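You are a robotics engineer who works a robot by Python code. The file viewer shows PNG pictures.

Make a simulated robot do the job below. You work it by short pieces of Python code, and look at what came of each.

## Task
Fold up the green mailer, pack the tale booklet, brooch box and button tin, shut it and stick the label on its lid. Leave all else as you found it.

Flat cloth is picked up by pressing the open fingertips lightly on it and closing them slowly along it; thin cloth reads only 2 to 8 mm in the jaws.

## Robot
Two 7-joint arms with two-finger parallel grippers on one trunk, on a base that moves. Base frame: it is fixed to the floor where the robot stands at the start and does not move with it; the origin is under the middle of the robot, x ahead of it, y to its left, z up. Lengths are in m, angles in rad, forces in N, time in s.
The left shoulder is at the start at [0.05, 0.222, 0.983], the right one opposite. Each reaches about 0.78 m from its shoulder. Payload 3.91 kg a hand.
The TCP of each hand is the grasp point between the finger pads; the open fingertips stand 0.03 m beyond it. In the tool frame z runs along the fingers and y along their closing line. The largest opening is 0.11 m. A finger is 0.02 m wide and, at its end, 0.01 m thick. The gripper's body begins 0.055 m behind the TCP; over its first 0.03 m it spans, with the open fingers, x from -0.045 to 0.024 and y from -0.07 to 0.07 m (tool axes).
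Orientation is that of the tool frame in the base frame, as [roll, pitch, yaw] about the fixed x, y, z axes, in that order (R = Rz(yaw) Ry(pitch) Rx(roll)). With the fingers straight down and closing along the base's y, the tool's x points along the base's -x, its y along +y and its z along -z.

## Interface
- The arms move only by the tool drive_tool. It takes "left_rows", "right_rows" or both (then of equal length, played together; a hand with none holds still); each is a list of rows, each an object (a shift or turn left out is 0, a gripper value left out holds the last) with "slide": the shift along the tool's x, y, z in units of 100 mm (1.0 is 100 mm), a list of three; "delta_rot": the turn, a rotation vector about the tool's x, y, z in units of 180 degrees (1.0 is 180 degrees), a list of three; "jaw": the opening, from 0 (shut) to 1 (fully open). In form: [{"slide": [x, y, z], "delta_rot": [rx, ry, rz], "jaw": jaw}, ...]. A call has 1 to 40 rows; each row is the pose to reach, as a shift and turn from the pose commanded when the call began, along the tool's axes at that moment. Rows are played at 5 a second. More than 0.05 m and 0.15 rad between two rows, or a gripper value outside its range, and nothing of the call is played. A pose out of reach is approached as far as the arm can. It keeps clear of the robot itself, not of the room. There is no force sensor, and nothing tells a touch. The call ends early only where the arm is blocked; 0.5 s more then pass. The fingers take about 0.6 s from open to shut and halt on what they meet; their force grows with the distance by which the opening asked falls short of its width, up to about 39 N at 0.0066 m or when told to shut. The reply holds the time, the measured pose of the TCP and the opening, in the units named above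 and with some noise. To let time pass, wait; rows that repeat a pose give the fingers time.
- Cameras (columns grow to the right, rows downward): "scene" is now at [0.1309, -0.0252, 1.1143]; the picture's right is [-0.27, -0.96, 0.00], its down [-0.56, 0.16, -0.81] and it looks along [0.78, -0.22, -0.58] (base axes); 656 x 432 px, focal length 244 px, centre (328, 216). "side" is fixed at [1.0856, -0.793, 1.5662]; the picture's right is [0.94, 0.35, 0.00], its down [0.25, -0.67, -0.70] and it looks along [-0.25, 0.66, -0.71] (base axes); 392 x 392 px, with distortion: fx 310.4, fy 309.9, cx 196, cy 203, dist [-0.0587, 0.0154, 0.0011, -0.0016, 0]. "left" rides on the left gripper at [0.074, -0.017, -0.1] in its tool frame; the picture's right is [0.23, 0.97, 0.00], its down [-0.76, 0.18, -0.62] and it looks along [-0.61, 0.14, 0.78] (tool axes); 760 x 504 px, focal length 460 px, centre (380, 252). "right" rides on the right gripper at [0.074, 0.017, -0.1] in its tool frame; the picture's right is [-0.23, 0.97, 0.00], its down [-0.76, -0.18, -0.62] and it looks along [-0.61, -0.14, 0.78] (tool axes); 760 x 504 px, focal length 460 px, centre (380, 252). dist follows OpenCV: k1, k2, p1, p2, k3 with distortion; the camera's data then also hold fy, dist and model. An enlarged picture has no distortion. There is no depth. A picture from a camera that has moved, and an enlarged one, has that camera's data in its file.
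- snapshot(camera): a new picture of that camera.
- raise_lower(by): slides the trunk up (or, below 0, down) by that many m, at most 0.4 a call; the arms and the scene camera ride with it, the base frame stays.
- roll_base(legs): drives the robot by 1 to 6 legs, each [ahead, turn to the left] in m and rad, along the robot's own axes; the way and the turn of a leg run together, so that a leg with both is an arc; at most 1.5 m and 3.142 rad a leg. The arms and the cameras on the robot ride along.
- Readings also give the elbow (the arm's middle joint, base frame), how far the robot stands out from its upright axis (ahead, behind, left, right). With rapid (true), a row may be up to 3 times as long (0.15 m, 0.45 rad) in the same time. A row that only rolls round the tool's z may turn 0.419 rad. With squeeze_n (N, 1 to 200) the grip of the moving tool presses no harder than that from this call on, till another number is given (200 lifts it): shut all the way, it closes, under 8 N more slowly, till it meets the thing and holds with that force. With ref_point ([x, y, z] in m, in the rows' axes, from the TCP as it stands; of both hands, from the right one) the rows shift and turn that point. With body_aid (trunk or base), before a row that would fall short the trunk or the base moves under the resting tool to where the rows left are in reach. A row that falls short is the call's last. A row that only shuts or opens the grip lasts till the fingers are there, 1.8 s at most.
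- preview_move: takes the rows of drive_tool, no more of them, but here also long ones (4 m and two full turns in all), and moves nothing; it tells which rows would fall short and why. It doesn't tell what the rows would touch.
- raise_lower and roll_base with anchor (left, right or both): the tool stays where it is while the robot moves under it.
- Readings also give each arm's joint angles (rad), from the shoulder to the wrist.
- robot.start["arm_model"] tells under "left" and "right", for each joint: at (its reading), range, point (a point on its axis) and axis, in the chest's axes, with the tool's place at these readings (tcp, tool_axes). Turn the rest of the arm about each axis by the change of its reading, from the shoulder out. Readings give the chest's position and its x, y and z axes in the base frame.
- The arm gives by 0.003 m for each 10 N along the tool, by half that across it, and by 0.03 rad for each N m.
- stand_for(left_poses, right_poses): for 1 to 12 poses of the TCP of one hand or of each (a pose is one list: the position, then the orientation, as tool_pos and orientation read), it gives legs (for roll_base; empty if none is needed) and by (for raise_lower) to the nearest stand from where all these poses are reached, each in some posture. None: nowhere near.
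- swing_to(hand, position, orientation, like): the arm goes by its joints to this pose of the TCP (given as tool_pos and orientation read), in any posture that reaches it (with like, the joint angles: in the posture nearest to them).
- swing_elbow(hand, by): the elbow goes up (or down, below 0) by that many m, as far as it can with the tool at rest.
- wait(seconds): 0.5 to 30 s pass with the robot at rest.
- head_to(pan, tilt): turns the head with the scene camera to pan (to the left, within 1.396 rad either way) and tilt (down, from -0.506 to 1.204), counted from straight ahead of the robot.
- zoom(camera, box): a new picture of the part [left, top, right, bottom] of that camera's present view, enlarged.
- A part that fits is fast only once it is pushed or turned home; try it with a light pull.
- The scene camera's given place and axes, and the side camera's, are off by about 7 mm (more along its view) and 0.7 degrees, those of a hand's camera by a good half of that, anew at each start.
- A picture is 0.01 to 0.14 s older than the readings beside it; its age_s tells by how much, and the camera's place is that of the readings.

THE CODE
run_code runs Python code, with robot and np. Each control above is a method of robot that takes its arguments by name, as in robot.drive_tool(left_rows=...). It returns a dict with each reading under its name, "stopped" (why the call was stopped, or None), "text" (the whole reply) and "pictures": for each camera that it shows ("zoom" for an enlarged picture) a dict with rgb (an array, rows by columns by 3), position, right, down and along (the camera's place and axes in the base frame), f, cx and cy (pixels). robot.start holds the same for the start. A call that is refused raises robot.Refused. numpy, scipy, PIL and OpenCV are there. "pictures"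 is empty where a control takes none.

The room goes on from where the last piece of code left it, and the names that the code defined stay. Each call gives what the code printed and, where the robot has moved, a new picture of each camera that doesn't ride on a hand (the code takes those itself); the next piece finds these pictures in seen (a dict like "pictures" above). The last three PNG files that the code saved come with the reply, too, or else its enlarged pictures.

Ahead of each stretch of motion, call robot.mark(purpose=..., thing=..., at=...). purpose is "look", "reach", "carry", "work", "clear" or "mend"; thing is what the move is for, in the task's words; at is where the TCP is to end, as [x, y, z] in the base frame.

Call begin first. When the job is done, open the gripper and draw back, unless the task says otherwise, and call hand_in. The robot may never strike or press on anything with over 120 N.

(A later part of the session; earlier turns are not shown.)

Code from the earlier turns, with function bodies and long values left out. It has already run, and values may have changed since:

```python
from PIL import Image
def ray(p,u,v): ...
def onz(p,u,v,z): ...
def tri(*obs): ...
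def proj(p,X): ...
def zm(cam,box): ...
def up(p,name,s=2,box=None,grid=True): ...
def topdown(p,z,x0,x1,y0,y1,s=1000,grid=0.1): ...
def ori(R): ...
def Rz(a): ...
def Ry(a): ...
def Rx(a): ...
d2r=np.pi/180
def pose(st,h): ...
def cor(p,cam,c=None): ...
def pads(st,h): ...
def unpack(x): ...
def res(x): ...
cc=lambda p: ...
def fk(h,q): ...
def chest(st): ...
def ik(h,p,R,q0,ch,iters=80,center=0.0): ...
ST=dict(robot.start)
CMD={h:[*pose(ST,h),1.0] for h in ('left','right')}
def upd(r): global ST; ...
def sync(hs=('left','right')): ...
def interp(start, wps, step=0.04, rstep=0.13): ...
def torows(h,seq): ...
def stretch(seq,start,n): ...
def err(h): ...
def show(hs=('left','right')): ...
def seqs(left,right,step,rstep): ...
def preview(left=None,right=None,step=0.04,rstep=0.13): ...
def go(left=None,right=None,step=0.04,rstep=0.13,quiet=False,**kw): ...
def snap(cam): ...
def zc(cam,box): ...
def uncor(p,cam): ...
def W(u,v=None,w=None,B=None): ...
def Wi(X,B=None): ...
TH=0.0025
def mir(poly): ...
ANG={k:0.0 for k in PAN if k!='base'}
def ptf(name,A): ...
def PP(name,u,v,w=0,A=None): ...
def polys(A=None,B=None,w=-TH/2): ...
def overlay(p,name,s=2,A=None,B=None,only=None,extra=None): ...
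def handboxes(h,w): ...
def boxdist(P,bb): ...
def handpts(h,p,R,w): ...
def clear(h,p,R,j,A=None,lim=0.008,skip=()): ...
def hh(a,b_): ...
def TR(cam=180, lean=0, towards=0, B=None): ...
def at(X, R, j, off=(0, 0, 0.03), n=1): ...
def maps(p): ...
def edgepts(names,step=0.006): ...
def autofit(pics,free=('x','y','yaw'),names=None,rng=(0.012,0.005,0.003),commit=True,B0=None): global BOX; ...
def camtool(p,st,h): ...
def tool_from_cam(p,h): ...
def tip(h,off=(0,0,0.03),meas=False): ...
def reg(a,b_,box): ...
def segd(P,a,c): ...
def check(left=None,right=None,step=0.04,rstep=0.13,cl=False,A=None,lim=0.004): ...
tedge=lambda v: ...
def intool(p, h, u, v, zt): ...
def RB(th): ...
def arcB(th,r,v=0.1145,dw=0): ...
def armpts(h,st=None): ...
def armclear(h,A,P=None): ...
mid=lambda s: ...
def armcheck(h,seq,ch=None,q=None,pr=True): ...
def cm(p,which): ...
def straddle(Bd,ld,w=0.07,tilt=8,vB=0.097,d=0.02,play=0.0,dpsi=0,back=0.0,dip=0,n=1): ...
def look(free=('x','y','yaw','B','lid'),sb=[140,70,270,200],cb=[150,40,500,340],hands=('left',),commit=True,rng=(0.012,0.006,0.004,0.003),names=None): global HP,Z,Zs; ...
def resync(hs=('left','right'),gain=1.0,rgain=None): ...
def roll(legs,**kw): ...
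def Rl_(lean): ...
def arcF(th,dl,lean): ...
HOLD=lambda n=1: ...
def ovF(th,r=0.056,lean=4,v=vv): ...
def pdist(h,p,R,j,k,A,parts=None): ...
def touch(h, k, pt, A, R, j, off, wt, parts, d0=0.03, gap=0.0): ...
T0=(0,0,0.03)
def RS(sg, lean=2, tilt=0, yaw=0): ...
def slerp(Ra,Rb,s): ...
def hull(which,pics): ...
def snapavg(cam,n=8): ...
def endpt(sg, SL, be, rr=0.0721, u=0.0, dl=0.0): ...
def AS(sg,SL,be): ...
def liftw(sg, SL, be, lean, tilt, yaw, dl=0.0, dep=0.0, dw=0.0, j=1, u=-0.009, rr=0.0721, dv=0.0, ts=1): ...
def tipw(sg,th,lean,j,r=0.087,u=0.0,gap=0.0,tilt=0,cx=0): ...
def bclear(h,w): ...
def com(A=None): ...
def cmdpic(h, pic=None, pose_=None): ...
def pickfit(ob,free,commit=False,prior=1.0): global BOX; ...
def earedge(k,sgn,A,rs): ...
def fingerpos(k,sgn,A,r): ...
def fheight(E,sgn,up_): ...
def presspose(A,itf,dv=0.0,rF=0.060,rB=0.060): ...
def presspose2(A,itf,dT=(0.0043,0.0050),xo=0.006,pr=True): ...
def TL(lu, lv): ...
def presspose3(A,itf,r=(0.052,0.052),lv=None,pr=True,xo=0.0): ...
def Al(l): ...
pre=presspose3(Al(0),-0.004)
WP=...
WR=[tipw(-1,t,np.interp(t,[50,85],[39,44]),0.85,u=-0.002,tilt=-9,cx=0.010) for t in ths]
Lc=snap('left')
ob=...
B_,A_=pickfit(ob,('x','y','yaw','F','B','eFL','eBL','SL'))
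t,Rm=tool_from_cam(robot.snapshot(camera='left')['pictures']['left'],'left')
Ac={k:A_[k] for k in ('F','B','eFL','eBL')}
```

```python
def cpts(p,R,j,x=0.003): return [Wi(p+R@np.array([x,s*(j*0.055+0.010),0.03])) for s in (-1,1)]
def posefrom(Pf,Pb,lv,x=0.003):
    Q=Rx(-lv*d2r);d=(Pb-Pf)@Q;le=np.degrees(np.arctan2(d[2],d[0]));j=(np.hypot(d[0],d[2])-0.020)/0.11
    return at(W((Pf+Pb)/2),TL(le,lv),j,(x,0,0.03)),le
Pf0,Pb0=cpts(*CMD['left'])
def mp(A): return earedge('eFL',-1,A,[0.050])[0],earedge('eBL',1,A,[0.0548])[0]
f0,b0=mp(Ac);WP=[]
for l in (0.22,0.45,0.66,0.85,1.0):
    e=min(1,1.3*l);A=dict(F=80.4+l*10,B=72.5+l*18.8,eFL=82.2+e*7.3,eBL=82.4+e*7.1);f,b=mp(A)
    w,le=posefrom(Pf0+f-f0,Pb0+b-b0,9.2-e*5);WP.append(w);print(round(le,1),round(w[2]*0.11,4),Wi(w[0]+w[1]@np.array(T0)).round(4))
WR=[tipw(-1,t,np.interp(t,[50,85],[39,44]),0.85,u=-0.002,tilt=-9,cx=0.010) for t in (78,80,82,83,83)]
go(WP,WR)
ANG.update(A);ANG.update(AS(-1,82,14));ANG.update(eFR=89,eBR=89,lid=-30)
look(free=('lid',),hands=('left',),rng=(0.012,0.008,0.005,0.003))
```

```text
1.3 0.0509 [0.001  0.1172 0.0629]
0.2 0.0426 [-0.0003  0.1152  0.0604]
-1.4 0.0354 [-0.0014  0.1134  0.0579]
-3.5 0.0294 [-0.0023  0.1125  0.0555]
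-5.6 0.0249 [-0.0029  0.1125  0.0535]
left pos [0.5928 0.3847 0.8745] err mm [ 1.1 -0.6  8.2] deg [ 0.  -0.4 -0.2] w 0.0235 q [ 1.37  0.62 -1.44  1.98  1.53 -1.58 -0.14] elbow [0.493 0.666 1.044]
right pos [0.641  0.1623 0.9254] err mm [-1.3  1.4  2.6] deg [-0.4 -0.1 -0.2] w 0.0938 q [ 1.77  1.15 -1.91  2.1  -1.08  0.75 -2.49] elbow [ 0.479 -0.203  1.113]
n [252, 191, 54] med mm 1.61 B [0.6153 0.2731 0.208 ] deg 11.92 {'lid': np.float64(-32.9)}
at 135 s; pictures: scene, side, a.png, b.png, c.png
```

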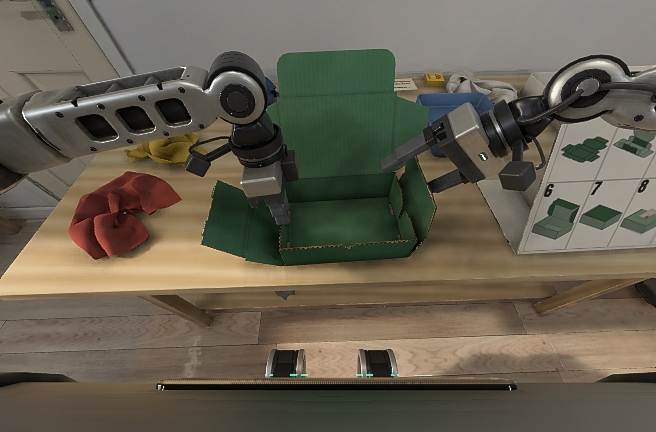

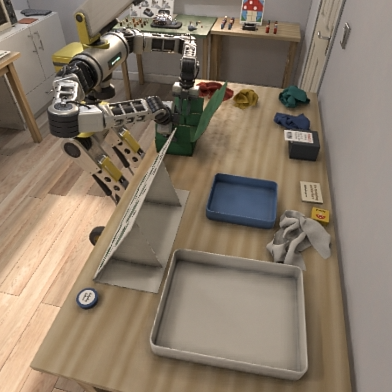

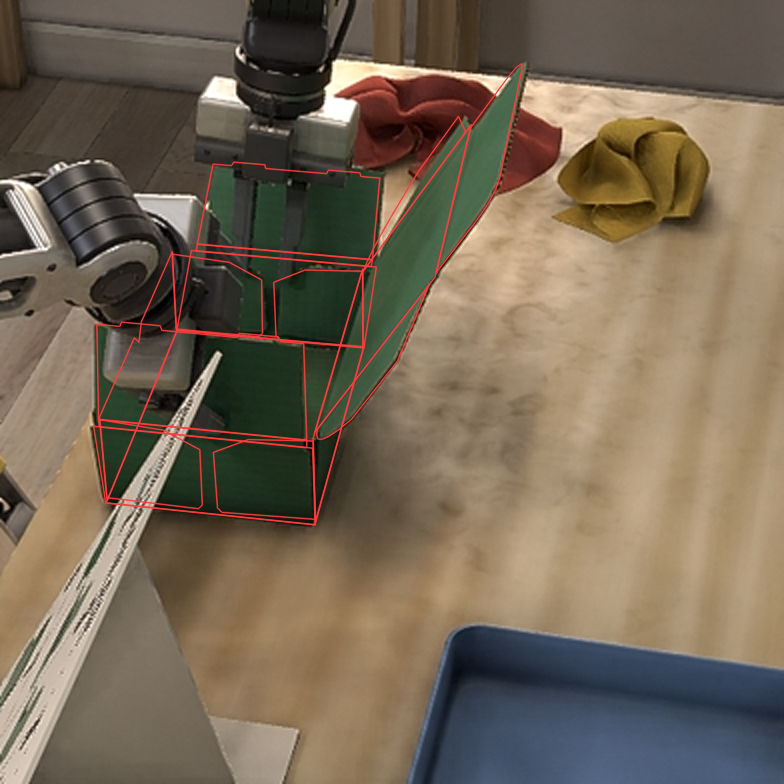

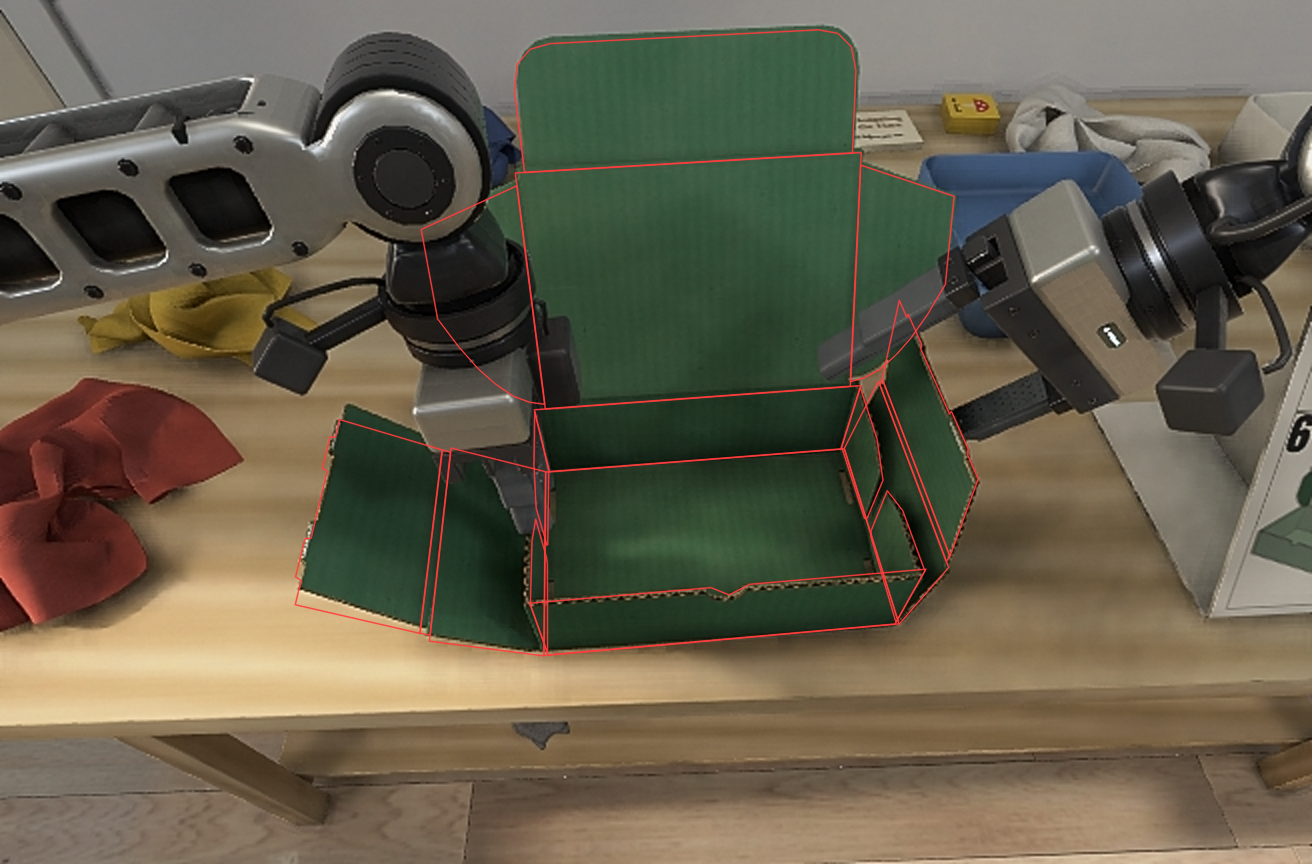

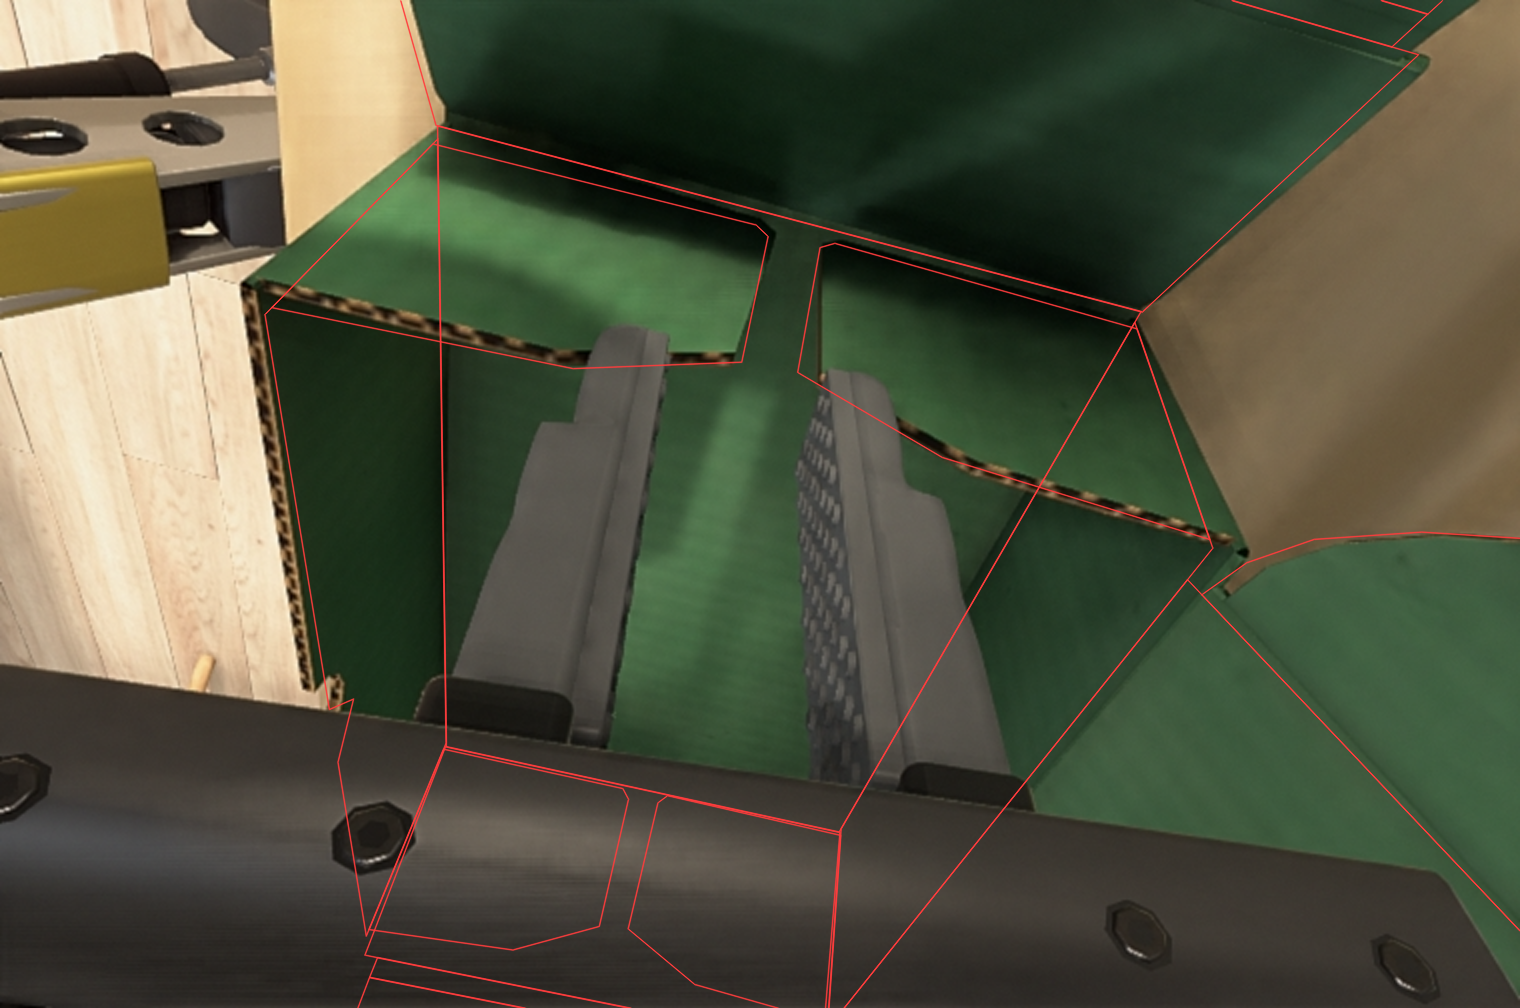

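```python
Lc=HP['left']
ob=[(Lc,738,357,'eFL',-0.128,0.1825),(Lc,774,233,'eFL',-0.0814,0.1825),(Lc,247,286,'F',-0.145,0.113),(Lc,821,374,'eBL',0.128,0.1825),(Lc,962,461,'eBL',0.1405,0.1575),(Lc,1246,551,'B',0.145,0.113),(Lc,1430,61,'SL',0.0753,0.1875,0)]
B_,A_=pickfit(ob,('x','y','F','B','eFL','eBL','SL'))
Rc=cmdpic('right');overlay(Rc,'c.png',2)
Za=zc('scene',[365,160,455,265]);overlay(Za,'a.png',2)
Zb=zc('side',[150,115,210,175]);overlay(Zb,'b.png',3)
print(tip('right',(0.01,-0.055*0.85,0.03)))
```

```text
res mm [-0.6 -0.  -0.3 -0.2  0.2  1.8 -0.4  0.2  1.3 -0.2 -0.5 -1.   0.8  0. ] [0.6159 0.2753 0.208 ] {'F': 87.9, 'B': 88.9, 'eFL': 89.1, 'eBL': 89.3, 'SL': 31.2}
[-0.002  -0.1275  0.0849]
at 135 s; pictures: c.png, a.png, b.png
```

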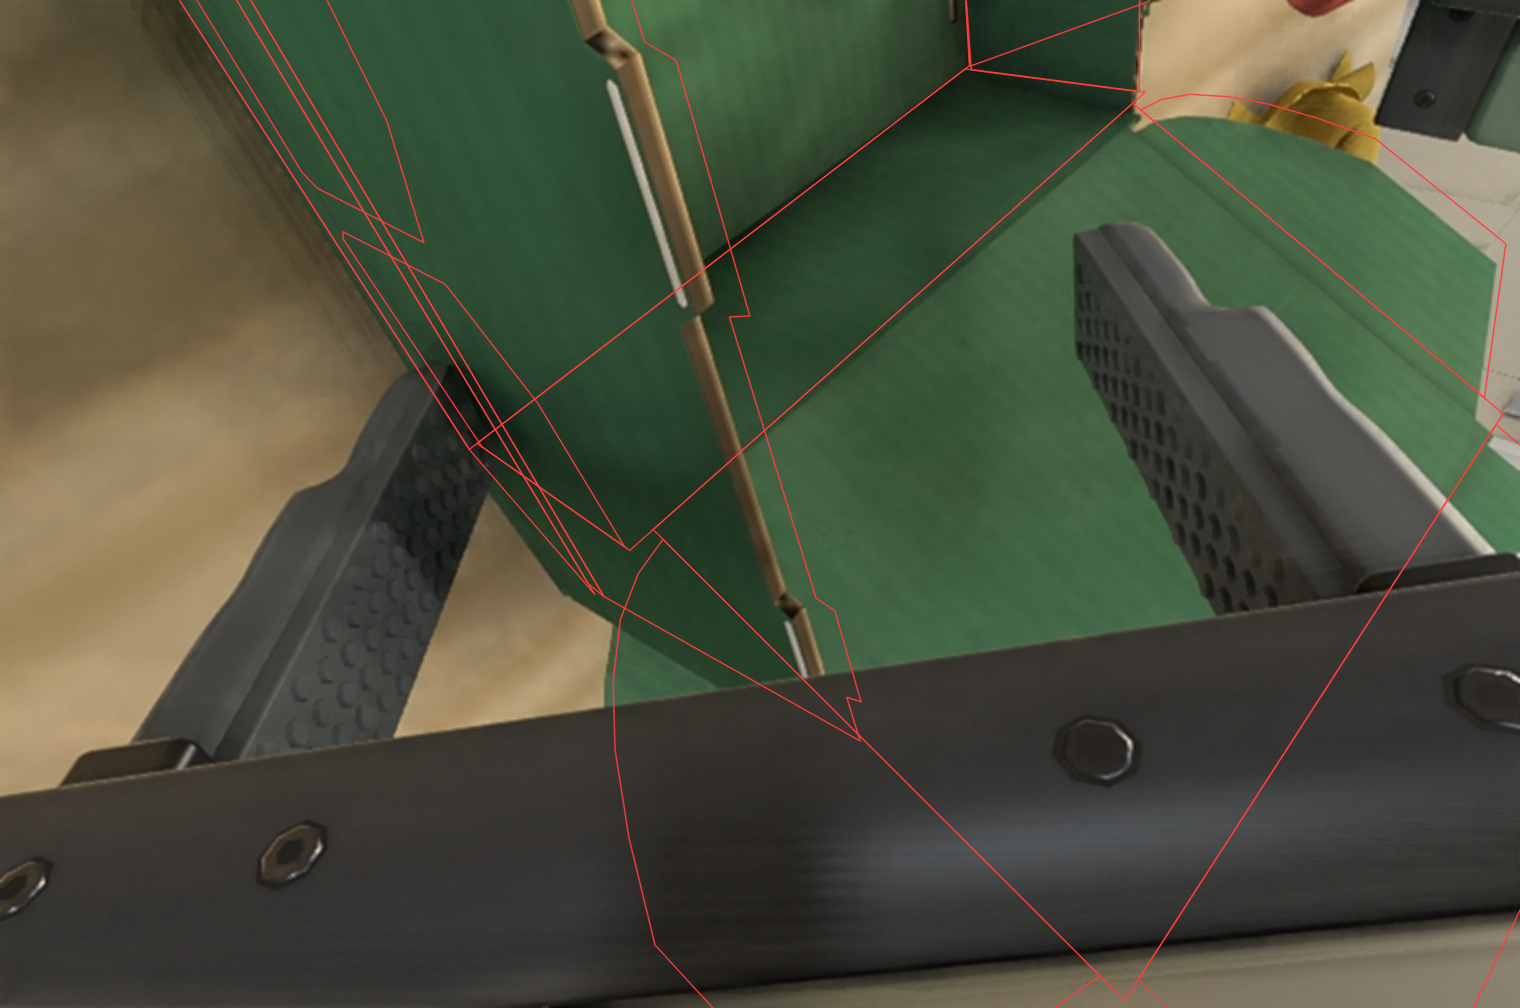

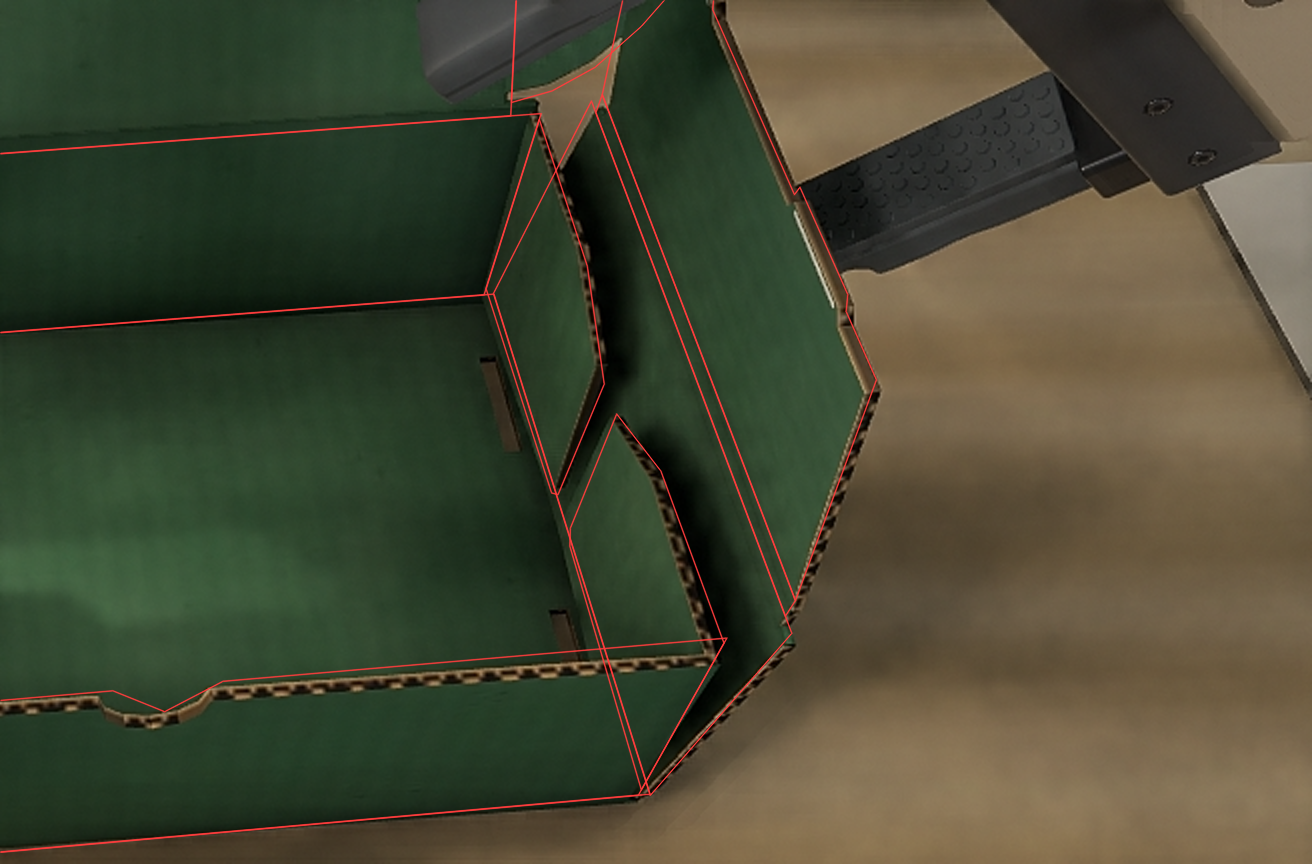

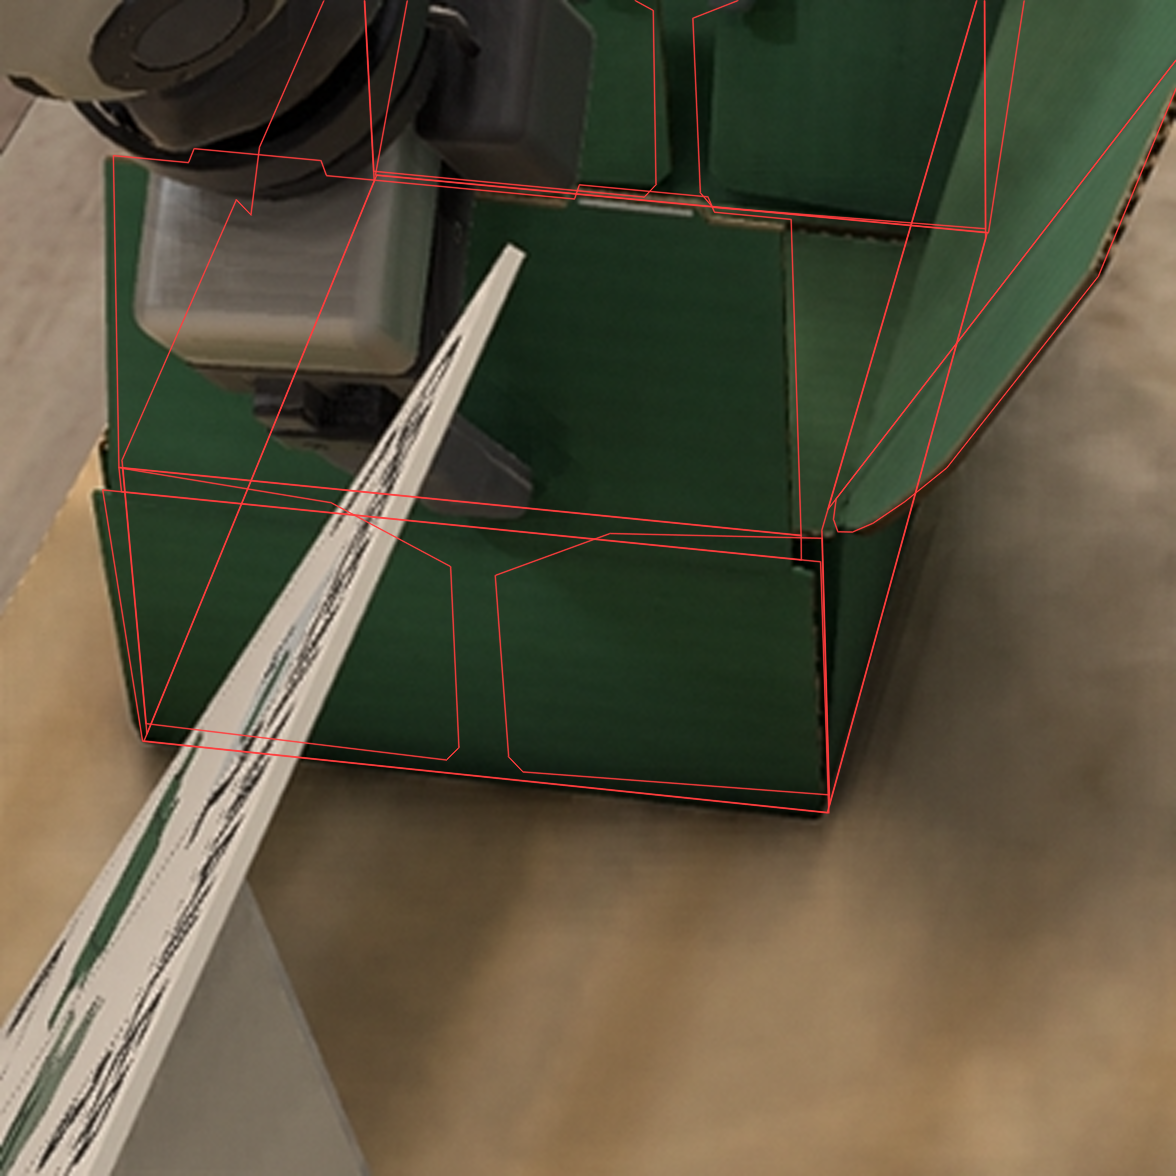

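```python
def padres(h,obs,c=None):
    raw=robot.snapshot(camera=h)['pictures'][h];t,Rm=tool_from_cam(raw,h);p=cor(raw,h,c);o=[]
    for (u,v),x,y in obs:
        r=ray(p,u/2,v/2);r=r[1] if isinstance(r,tuple) else r
        O=(p['position']-t)@Rm;d=r@Rm;o.append(O+d*(0.03-O[2])/d[2]-[x,y,0.03])
    return np.array(o)[:,:2]*1000
obR=[((402,374),0.01,-0.0551),((454,469),-0.01,-0.0551),((1133,221),0.01,0.0551),((1131,341),-0.01,0.0551),((447,366),0.01,-0.0469),((1075,236),0.01,0.0469),((1077,353),-0.01,0.0469)]
obL=[((1088,423),0.01,0.055),((1038,513),-0.01,0.055),((374,272),0.01,-0.055),((377,384),-0.01,-0.055)]
print(padres('right',obR).round(1));print(padres('left',obL).round(1))
```

```text
[[-0.6 -3.1]
 [ 0.3 -3. ]
 [-1.  -1. ]
 [-0.5 -0.9]
 [-0.8 -3.7]
 [-1.4 -0.8]
 [-0.7 -0.8]]
[[-0.6 -1.2]
 [ 0.1 -1.2]
 [-0.6 -2.9]
 [ 0.2 -2.9]]
at 135 s; pictures: none, as the robot has not moved
```

```python
def cmdpic(h,pic=None,pose_=None):
    raw=robot.snapshot(camera=h)['pictures'][h] if pic is None else pic
    t,Rm=tool_from_cam(raw,h);p,R=pose_ or CMD[h][:2];D=R@Rm.T;q=dict(raw)
    q['position']=p+D@(np.array(raw['position'])-t)+R@np.array([0.0004,0.002,0])
    for k in ('right','down','along'): q[k]=D@np.array(raw[k])
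    return cor(q,h)
Rc=cmdpic('right');k3=2/3
obS=[(Zb,140*k3,745*k3,'SR',-0.0753,-0.1157,-TH),(Zb,821*k3,817*k3,'SR',0.0753,-0.1157,-TH),(Zb,812*k3,573*k3,'SR',0.0753,-0.1875,-TH),(Zb,784*k3,230*k3,'IR',0.0683,-0.2626,-TH),(Zb,107*k3,160*k3,'IR',-0.0683,-0.2626,-TH),
(Za,479,358,'base',0.055,-0.107),(Za,496,356,'base',0.055,-0.1113),(Za,520,450,'base',0.0237,-0.1113),(Za,503,453,'base',0.0237,-0.107),(Za,549,611,'base',-0.0237,-0.107),(Za,566,609,'base',-0.0237,-0.1113),(Za,714,660,'F',-0.145,-0.113),(Za,536,114,'B',0.145,-0.113)]
obH=[(Rc,690,320,'IR',-0.025,-0.2626),(Rc,592,38,'IR',-0.053,-0.2626),(Rc,783,599,'IR',0.025,-0.2626),(Rc,566,594,'SR',0.0753,-0.1875,-TH),(Rc,1137,128,'lid',0.1483,0.1055,0)]
ANG.update(F=88,B=88.9)
pickfit(obS,('x','y','yaw','SR','brR','F','B'))
pickfit(obH,('x','y','SR','brR'),prior=30)
print('right meas',tip('right',(0.01,-0.055*0.85,0.03),meas=True))
```

```text
res mm [-0.6 -2.  -0.  -0.6 -0.6  0.1 -0.8 -0.3 -0.6 -0.3 -0.4 -0.8 -0.7 -0.6  0.2 -0.2  0.3 -0.7 -0.2 -0.6 -0.1 -0.4  0.9 -0.2  0.5 -0.1] [0.6153 0.2749 0.1923] {'SR': 79.6, 'brR': 9.7, 'F': 87.8, 'B': 90.1}
res mm [-0.1 -0.1 -0.1 -0.1  0.7  0.6  1.   1.4 -1.4 -4.4] [0.6134 0.2709 0.208 ] {'SR': 81.6, 'brR': 7.3}
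right meas [-0.003  -0.1263  0.0876]
at 135 s; pictures: none, as the robot has not moved
```

```python
BOX=np.array([0.6153,0.2742,0.194]);ANG.update(F=88,B=89.3,eFL=89,eBL=89,SL=31)
def rollw(sg,S,ps,r,lean,tilt,g,ref,vo=None,u=0.0,itf=0.0):
    # ref 'o'/'i': the outer/inner pad's edge stands over radius r of the inner panel; vo: place of the outer pad (sets g)
    k='IL' if sg>0 else 'IR';A={**ANG,**AS(sg,S,ps-S)};Rk,t=ptf(k,A)
    X=Rk@np.array([u,sg*(0.1935+r),-TH])+t;n=-Rk[:,2];R=RS(sg,lean,tilt);Rb=Rz(-BOX[2])@R
    def offs(g):
        y0=sg*g/2 if ref=='o' else -sg*g/2
        ys=[sg*(g/2+0.009),sg*g/2] if ref=='o' else [-sg*g/2,-sg*(g/2+0.009)]
        if g<0.012: ys=[g/2+0.009,g/2,-g/2,-g/2-0.009]
        d=min((Rb@np.array([x,y-y0,0]))@n for y in ys for x in (-0.01,0.01));return y0,X-n*(d+itf)
    y0,Y=offs(0.03 if g is None else g)
    if vo is not None: g=vo-abs(Y[1]);y0,Y=offs(g)
    return at(W(Y),R,g/0.11,(0,y0,0.03)),A
RA=[(84,98,0.018,44,-8,0.080),(88,100,0.028,44,-7,0.068),(90,104,0.038,44,-6,0.056),(90,116,0.040,44,-5,0.048),(90,128,0.040,44,-4,0.042),(90,139,0.040,44,-3,0.038),(90,150,0.040,44,-2,0.034),(90,154,0.040,43,-1,0.020),(90,155,0.040,40,0,0.008),(90,156,0.040,33,0,0.0),(90,157,0.040,25,0,0.0),(90,158,0.040,17,0,0.0)]
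WA=[rollw(-1,*s,'o') for s in RA]
RB2=[(90,160,0.040,9,0,0.012),(90,164,0.040,2,0,0.028),(90,170,0.040,0,0,0.044)]
WB=[rollw(-1,*s,'i') for s in RB2]
RC=[(180,0.040,0.131),(194,0.040,0.131),(208,0.041,0.124),(222,0.042,0.119),(236,0.044,0.1175),(248,0.046,0.1172)]
WC=[rollw(-1,90,ps,r,0,0,None,'i',vo=vo) for ps,r,vo in RC]
for w,A in WA+WB+WC: print(round(A['SR']+A['brR']*2),round(w[2]*0.11,4),Wi(w[0]+w[1]@np.array(T0)).round(4),bclear('right',w)[0],clear('right',*w[:3],A=A,lim=0.004))
check(None,[w for w,A in WA+WB+WC],rstep=0.148)
```

```text
98 0.08 [ 0.     -0.0941  0.1221] 0.053 [('IR', 'tip-', 0.3)]
100 0.068 [-0.     -0.0907  0.1281] 0.054 [('IR', 'tip-', 0.2)]
104 0.056 [-0.     -0.0877  0.1333] 0.055 [('IR', 'tip-', 0.2)]
116 0.048 [-0.     -0.0814  0.1299] 0.053 [('IR', 'tip-', 0.9)]
128 0.042 [ 0.     -0.0755  0.1235] 0.05 [('IR', 'tip-', 0.5)]
139 0.038 [ 0.     -0.0708  0.1171] 0.048 [('IR', 'tip-', 0.3)]
150 0.034 [-0.     -0.0677  0.1108] 0.046 [('IR', 'tip-', 0.3)]
154 0.02 [-0.     -0.071   0.1036] 0.043 [('IR', 'tip-', 0.2)]
155 0.008 [-0.     -0.0747  0.0983] 0.047 [('IR', 'tip-', 0.2)]
156 0.0 [ 0.     -0.077   0.0943] 0.072 [('IR', 'tip+', 1.7), ('IR', 'tip-', 0.2)]
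157 0.0 [-0.     -0.0762  0.0926] 0.108 [('IR', 'tip+', 0.4), ('IR', 'tip-', 0.0)]
158 0.0 [ 0.     -0.076   0.0924] 0.142 [('IR', 'tip+', 0.1), ('IR', 'tip-', 1.0)]
160 0.012 [-0.     -0.0816  0.091 ] 0.154 [('IR', 'tip+', 0.3)]
164 0.028 [-0.     -0.0886  0.0892] 0.165 [('IR', 'tip+', 0.3)]
170 0.044 [ 0.     -0.0949  0.0849] 0.162 [('IR', 'tip+', 0.3)]
180 0.0595 [-0.     -0.1012  0.076 ] 0.156 [('IR', 'tip+', 0.0)]
194 0.0591 [-0.     -0.1014  0.0658] 0.156 [('IR', 'tip+', 0.5)]
208 0.0502 [ 0.     -0.0989  0.0555] 0.158 [('IR', 'tip+', 0.4)]
222 0.0408 [ 0.     -0.0986  0.0458] 0.158 [('eFR', 'tip-', 3.5), ('eBR', 'tip-', 3.5), ('SR', 'tip-', 2.0), ('SR', 'fin-', 2.1), ('brR', 'tip-', 2.0), ('brR', 'fin-', 2.1), ('IR', 'tip+', 0.0)]
236 0.0332 [ 0.     -0.1009  0.0365] 0.156 [('eFR', 'tip-', 2.0), ('eBR', 'tip-', 2.0), ('SR', 'tip-', 0.5), ('SR', 'fin-', 0.5), ('brR', 'fin-', 0.5), ('IR', 'tip+', 0.8)]
248 0.0258 [ 0.     -0.1043  0.0295] 0.152 [('eFR', 'tip-', 1.7), ('eFR', 'fin-', 1.8), ('eBR', 'tip-', 1.7), ('eBR', 'fin-', 1.8), ('SR', 'tip-', 0.2), ('SR', 'fin-', 0.2), ('brR', 'fin-', 0.2), ('IR', 'tip+', 0.5)]
right ik err 0.0002 board: arm 0.062 hand 0.043  joint margin 0.38  things 0.387 q [ 1.91  0.56 -2.19  1.98 -1.46  1.07 -1.92] elbow [ 0.577 -0.076  1.169]
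hand-hand (103.4, 'rail')
21 rows: every row is in reach
at 135 s; pictures: scene, side
```

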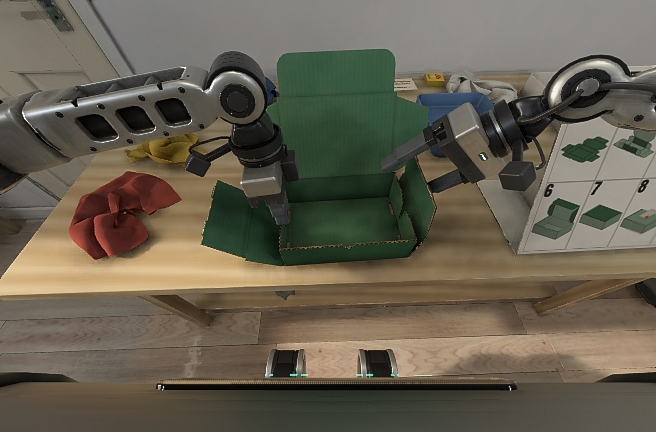

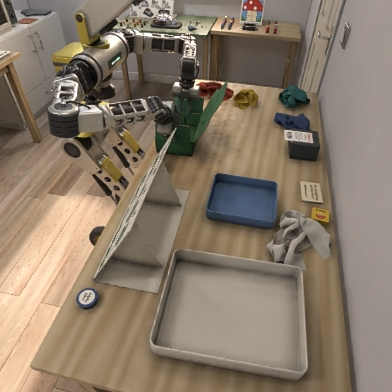

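```python
robot.mark(purpose='work',thing='green mailer (right side wall)',at=WC[-1][0][0].tolist())
go(None,[w for w,A in WA[:7]],rstep=0.148);show(['left'])
ANG.update(AS(-1,90,60));ANG.update(eFR=90,eBR=90)
def views(h='right',sb=[145,95,225,175],cb=[265,130,455,275]):
    global Za,Zb,HC
    Za=zc('scene',cb);overlay(Za,'a.png',2);Zb=zc('side',sb);overlay(Zb,'b.png',2)
    HC={k:cmdpic(k,pose_=pose(ST,k)) for k in ('left','right')};ims=[]
    for k in ('left','right'): overlay(HC[k],'t.png',1);ims.append(np.array(Image.open('t.png')))
    import os;os.remove('t.png');Image.fromarray(np.hstack(ims)).save('c.png')
views()
```

```text
right pos [0.6305 0.1875 0.9183] err mm [-0.8  0.4  2.9] deg [-0.2  0.1 -0. ] w 0.0336 q [ 1.72  1.04 -1.88  2.05 -1.    0.8  -2.5 ] elbow [ 0.506 -0.189  1.11 ]
left pos [0.5927 0.3847 0.8746] err mm [ 1.  -0.6  8.3] deg [-0.1 -0.4 -0.2] w 0.0235 q [ 1.37  0.62 -1.44  1.98  1.53 -1.58 -0.14] elbow [0.493 0.666 1.044]
at 137 s; pictures: scene, side, a.png, b.png, c.png
```

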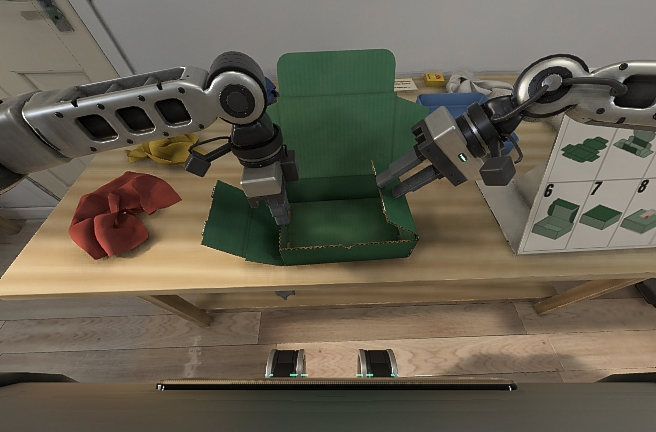

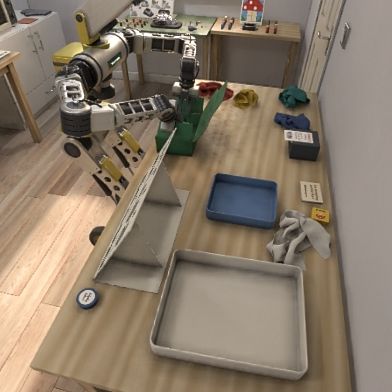

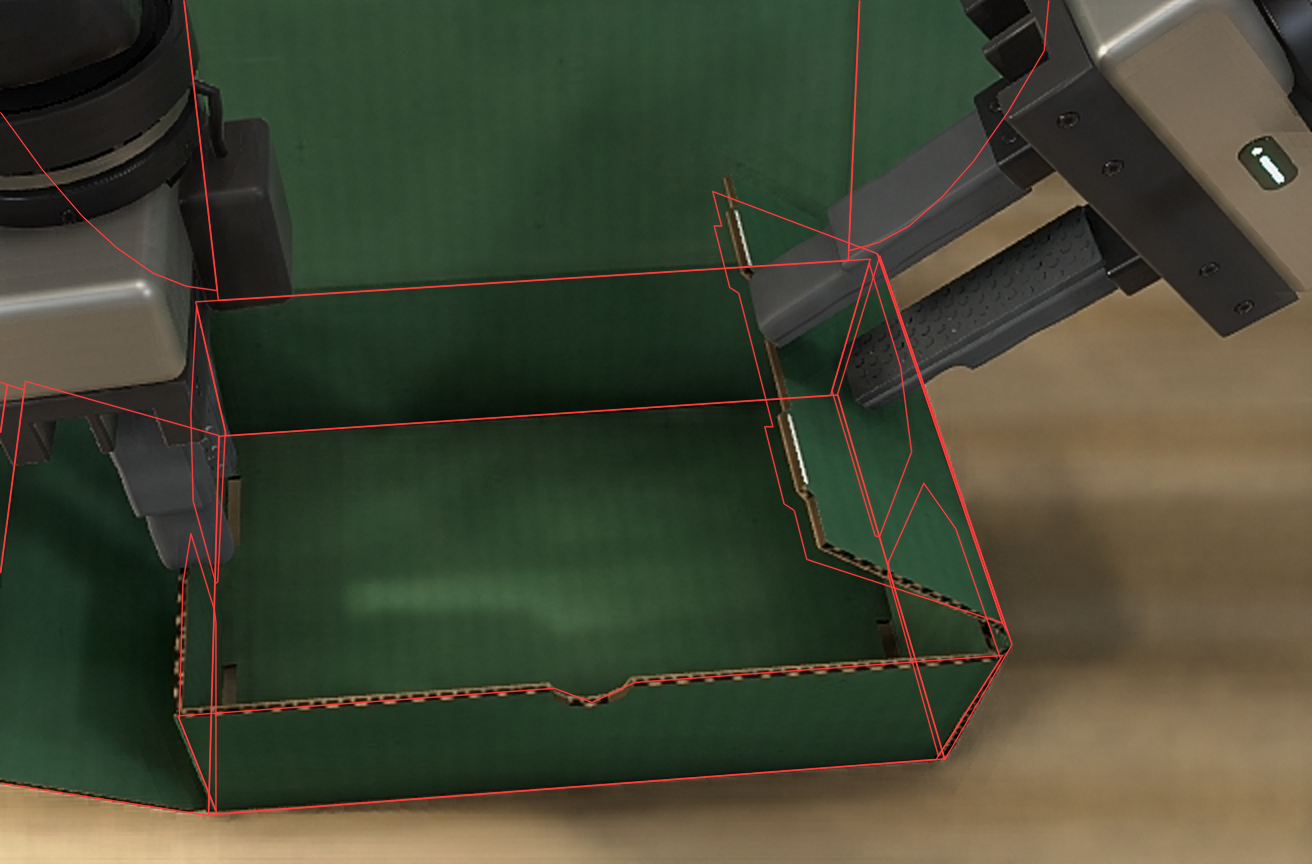

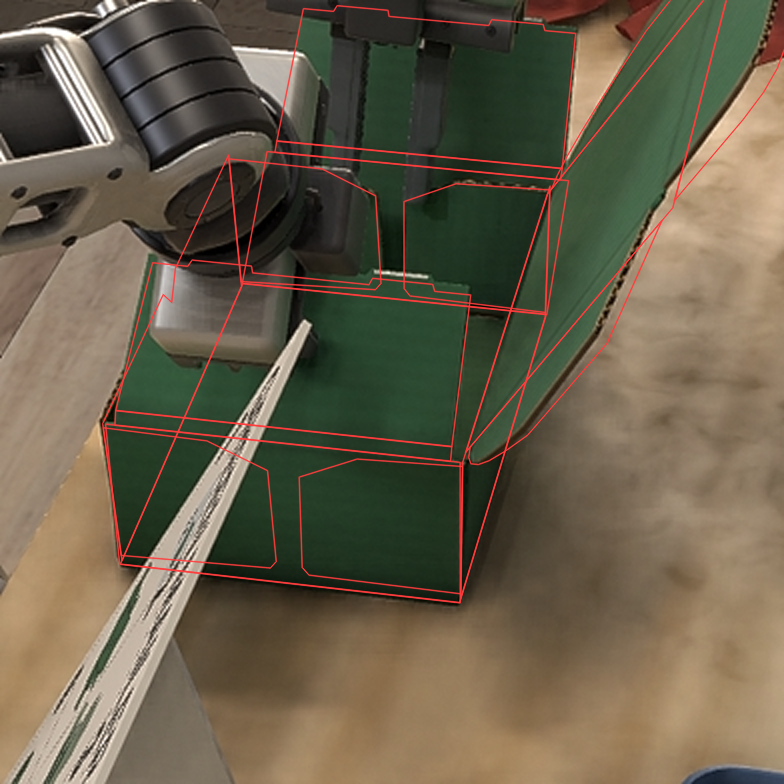

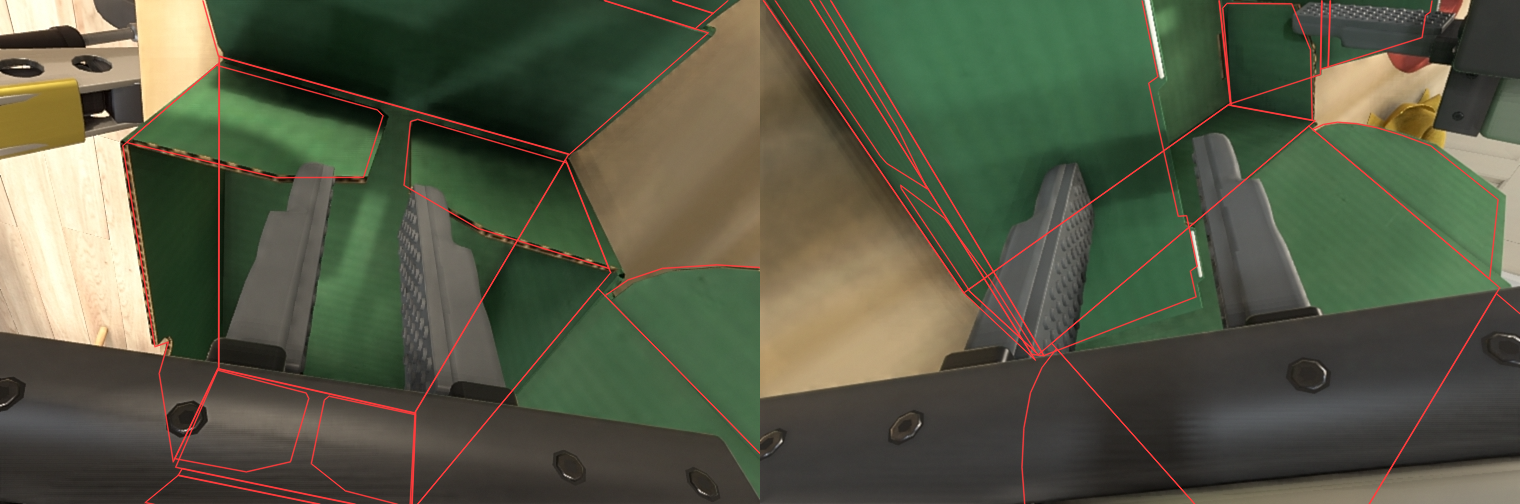

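```python
go(None,[w for w,A in WA[7:]+WB+WC[:1]],rstep=0.148);show(['left'])
ANG.update(AS(-1,90,87));ANG['lid']=-30
views()
```

```text
right pos [0.634  0.1757 0.8891] err mm [-0.8  0.8  0.1] deg [-0.  -0.2 -0.1] w 0.0595 q [ 1.99  0.59 -2.11  2.01 -1.37  1.17 -1.93] elbow [ 0.571 -0.083  1.189]
left pos [0.5926 0.3851 0.8745] err mm [ 0.9 -0.2  8.2] deg [-0.1 -0.4 -0.4] w 0.0235 q [ 1.37  0.62 -1.44  1.98  1.52 -1.58 -0.14] elbow [0.489 0.665 1.043]
at 139 s; pictures: scene, side, a.png, b.png, c.png
```

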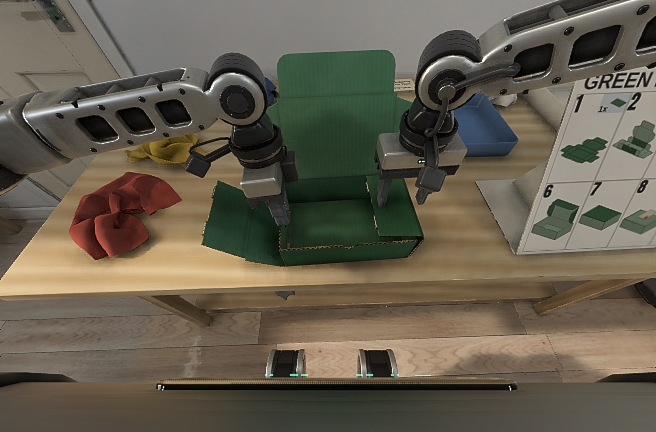

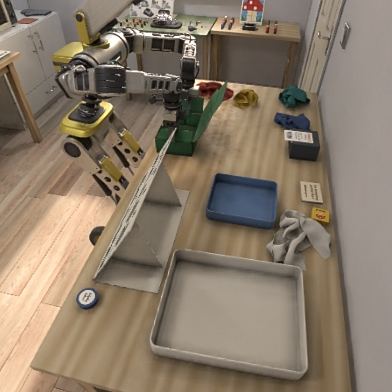

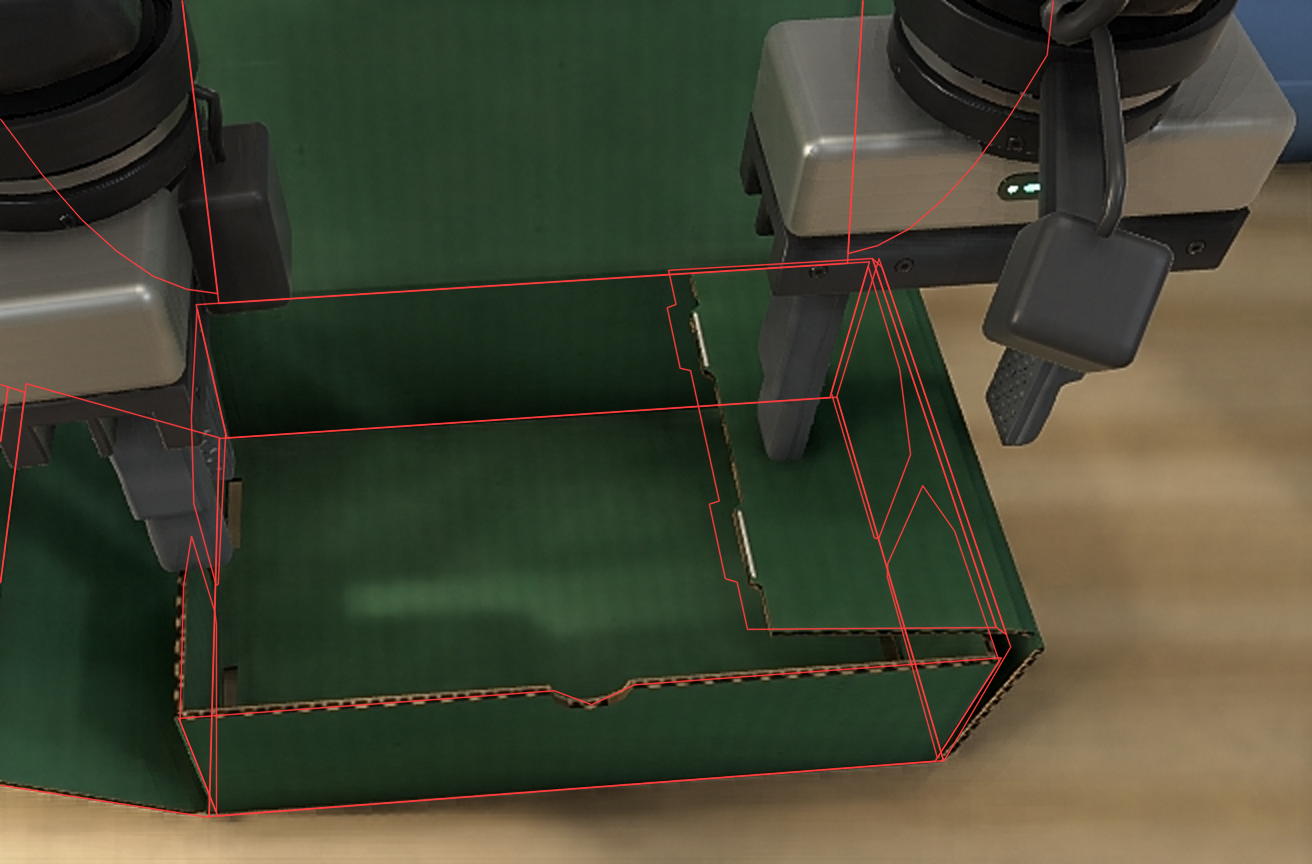

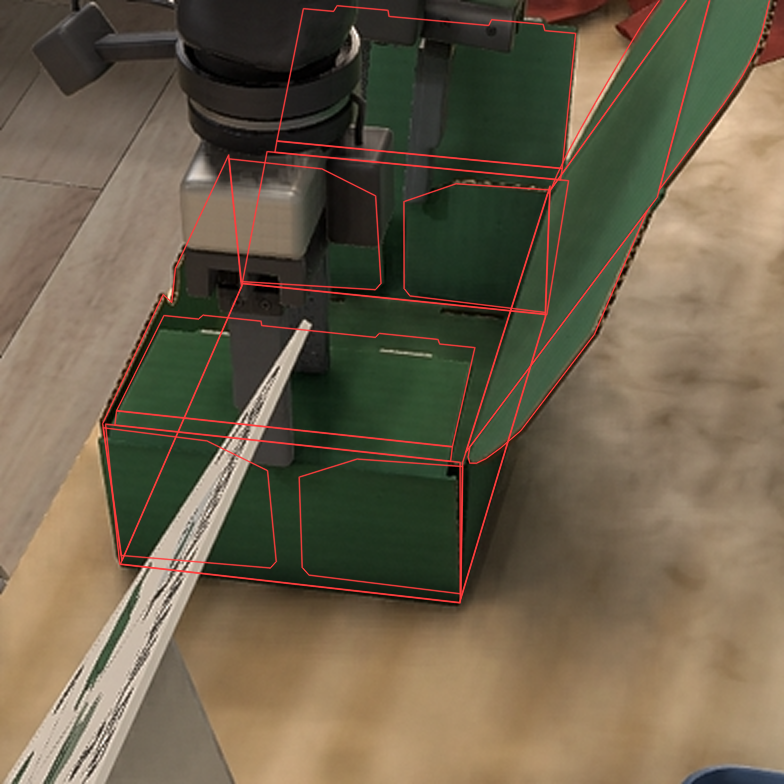

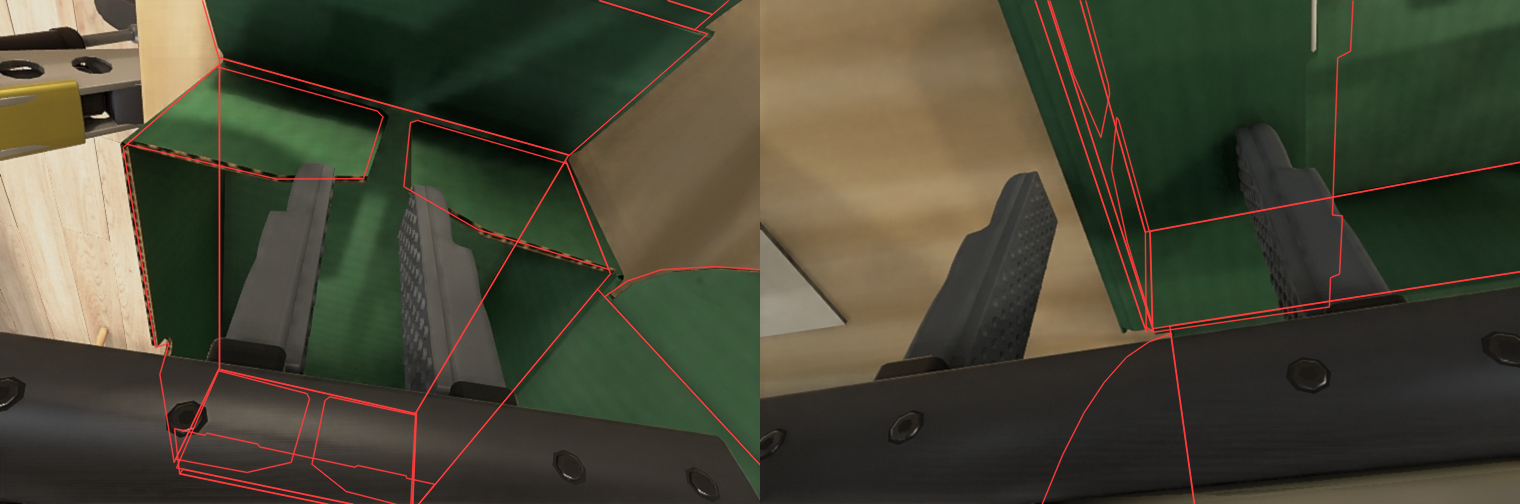

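```python
ob=[(Za,1041,648,'SR',-0.0753,-0.1875),(Za,771,632,'IR',-0.0683,-0.2626),(Za,1028,632,'IR',-0.0713,-0.1935),(Za,692,278,'IR',0.0683,-0.2626),(Zb,459,478,'SR',0.0753,-0.1875,-TH),(Zb,471,362,'IR',0.0683,-0.2626,-TH)]
B_,A_=pickfit(ob,('SR','brR','IR'),prior=3)
Rc=cmdpic('right')
pickfit([(Rc,(1124-760)*2,331*2,'SR',0.0753,-0.1875,-TH),(Rc,(1314-760)*2,54*2,'IR',-0.0265,-0.2645,-TH)],('y','SR'),prior=3)
ANG.update(A_)
Rk,t=ptf('IR',ANG);P=tip('right',(0,CMD['right'][2]*0.055,0.03));print('contact in panel',(P-t)@Rk,P)
up(zc('scene',[395,225,435,262]),'a.png',2)
```

```text
res mm [-0.1 -0.8  1.   0.5 -0.9 -1.5 -0.1 -0.5 -1.5 -0.4 -0.   0.3] [0.6153 0.2742 0.194 ] {'SR': 83.1, 'brR': 54.8, 'IR': 41.5}
res mm [-0.3  0.6  0.3 -0.2] [0.6153 0.267  0.194 ] {'SR': 88.5}
contact in panel [-0.     -0.242  -0.0027] [-0.     -0.0715  0.076 ]
at 139 s; pictures: a.png
```

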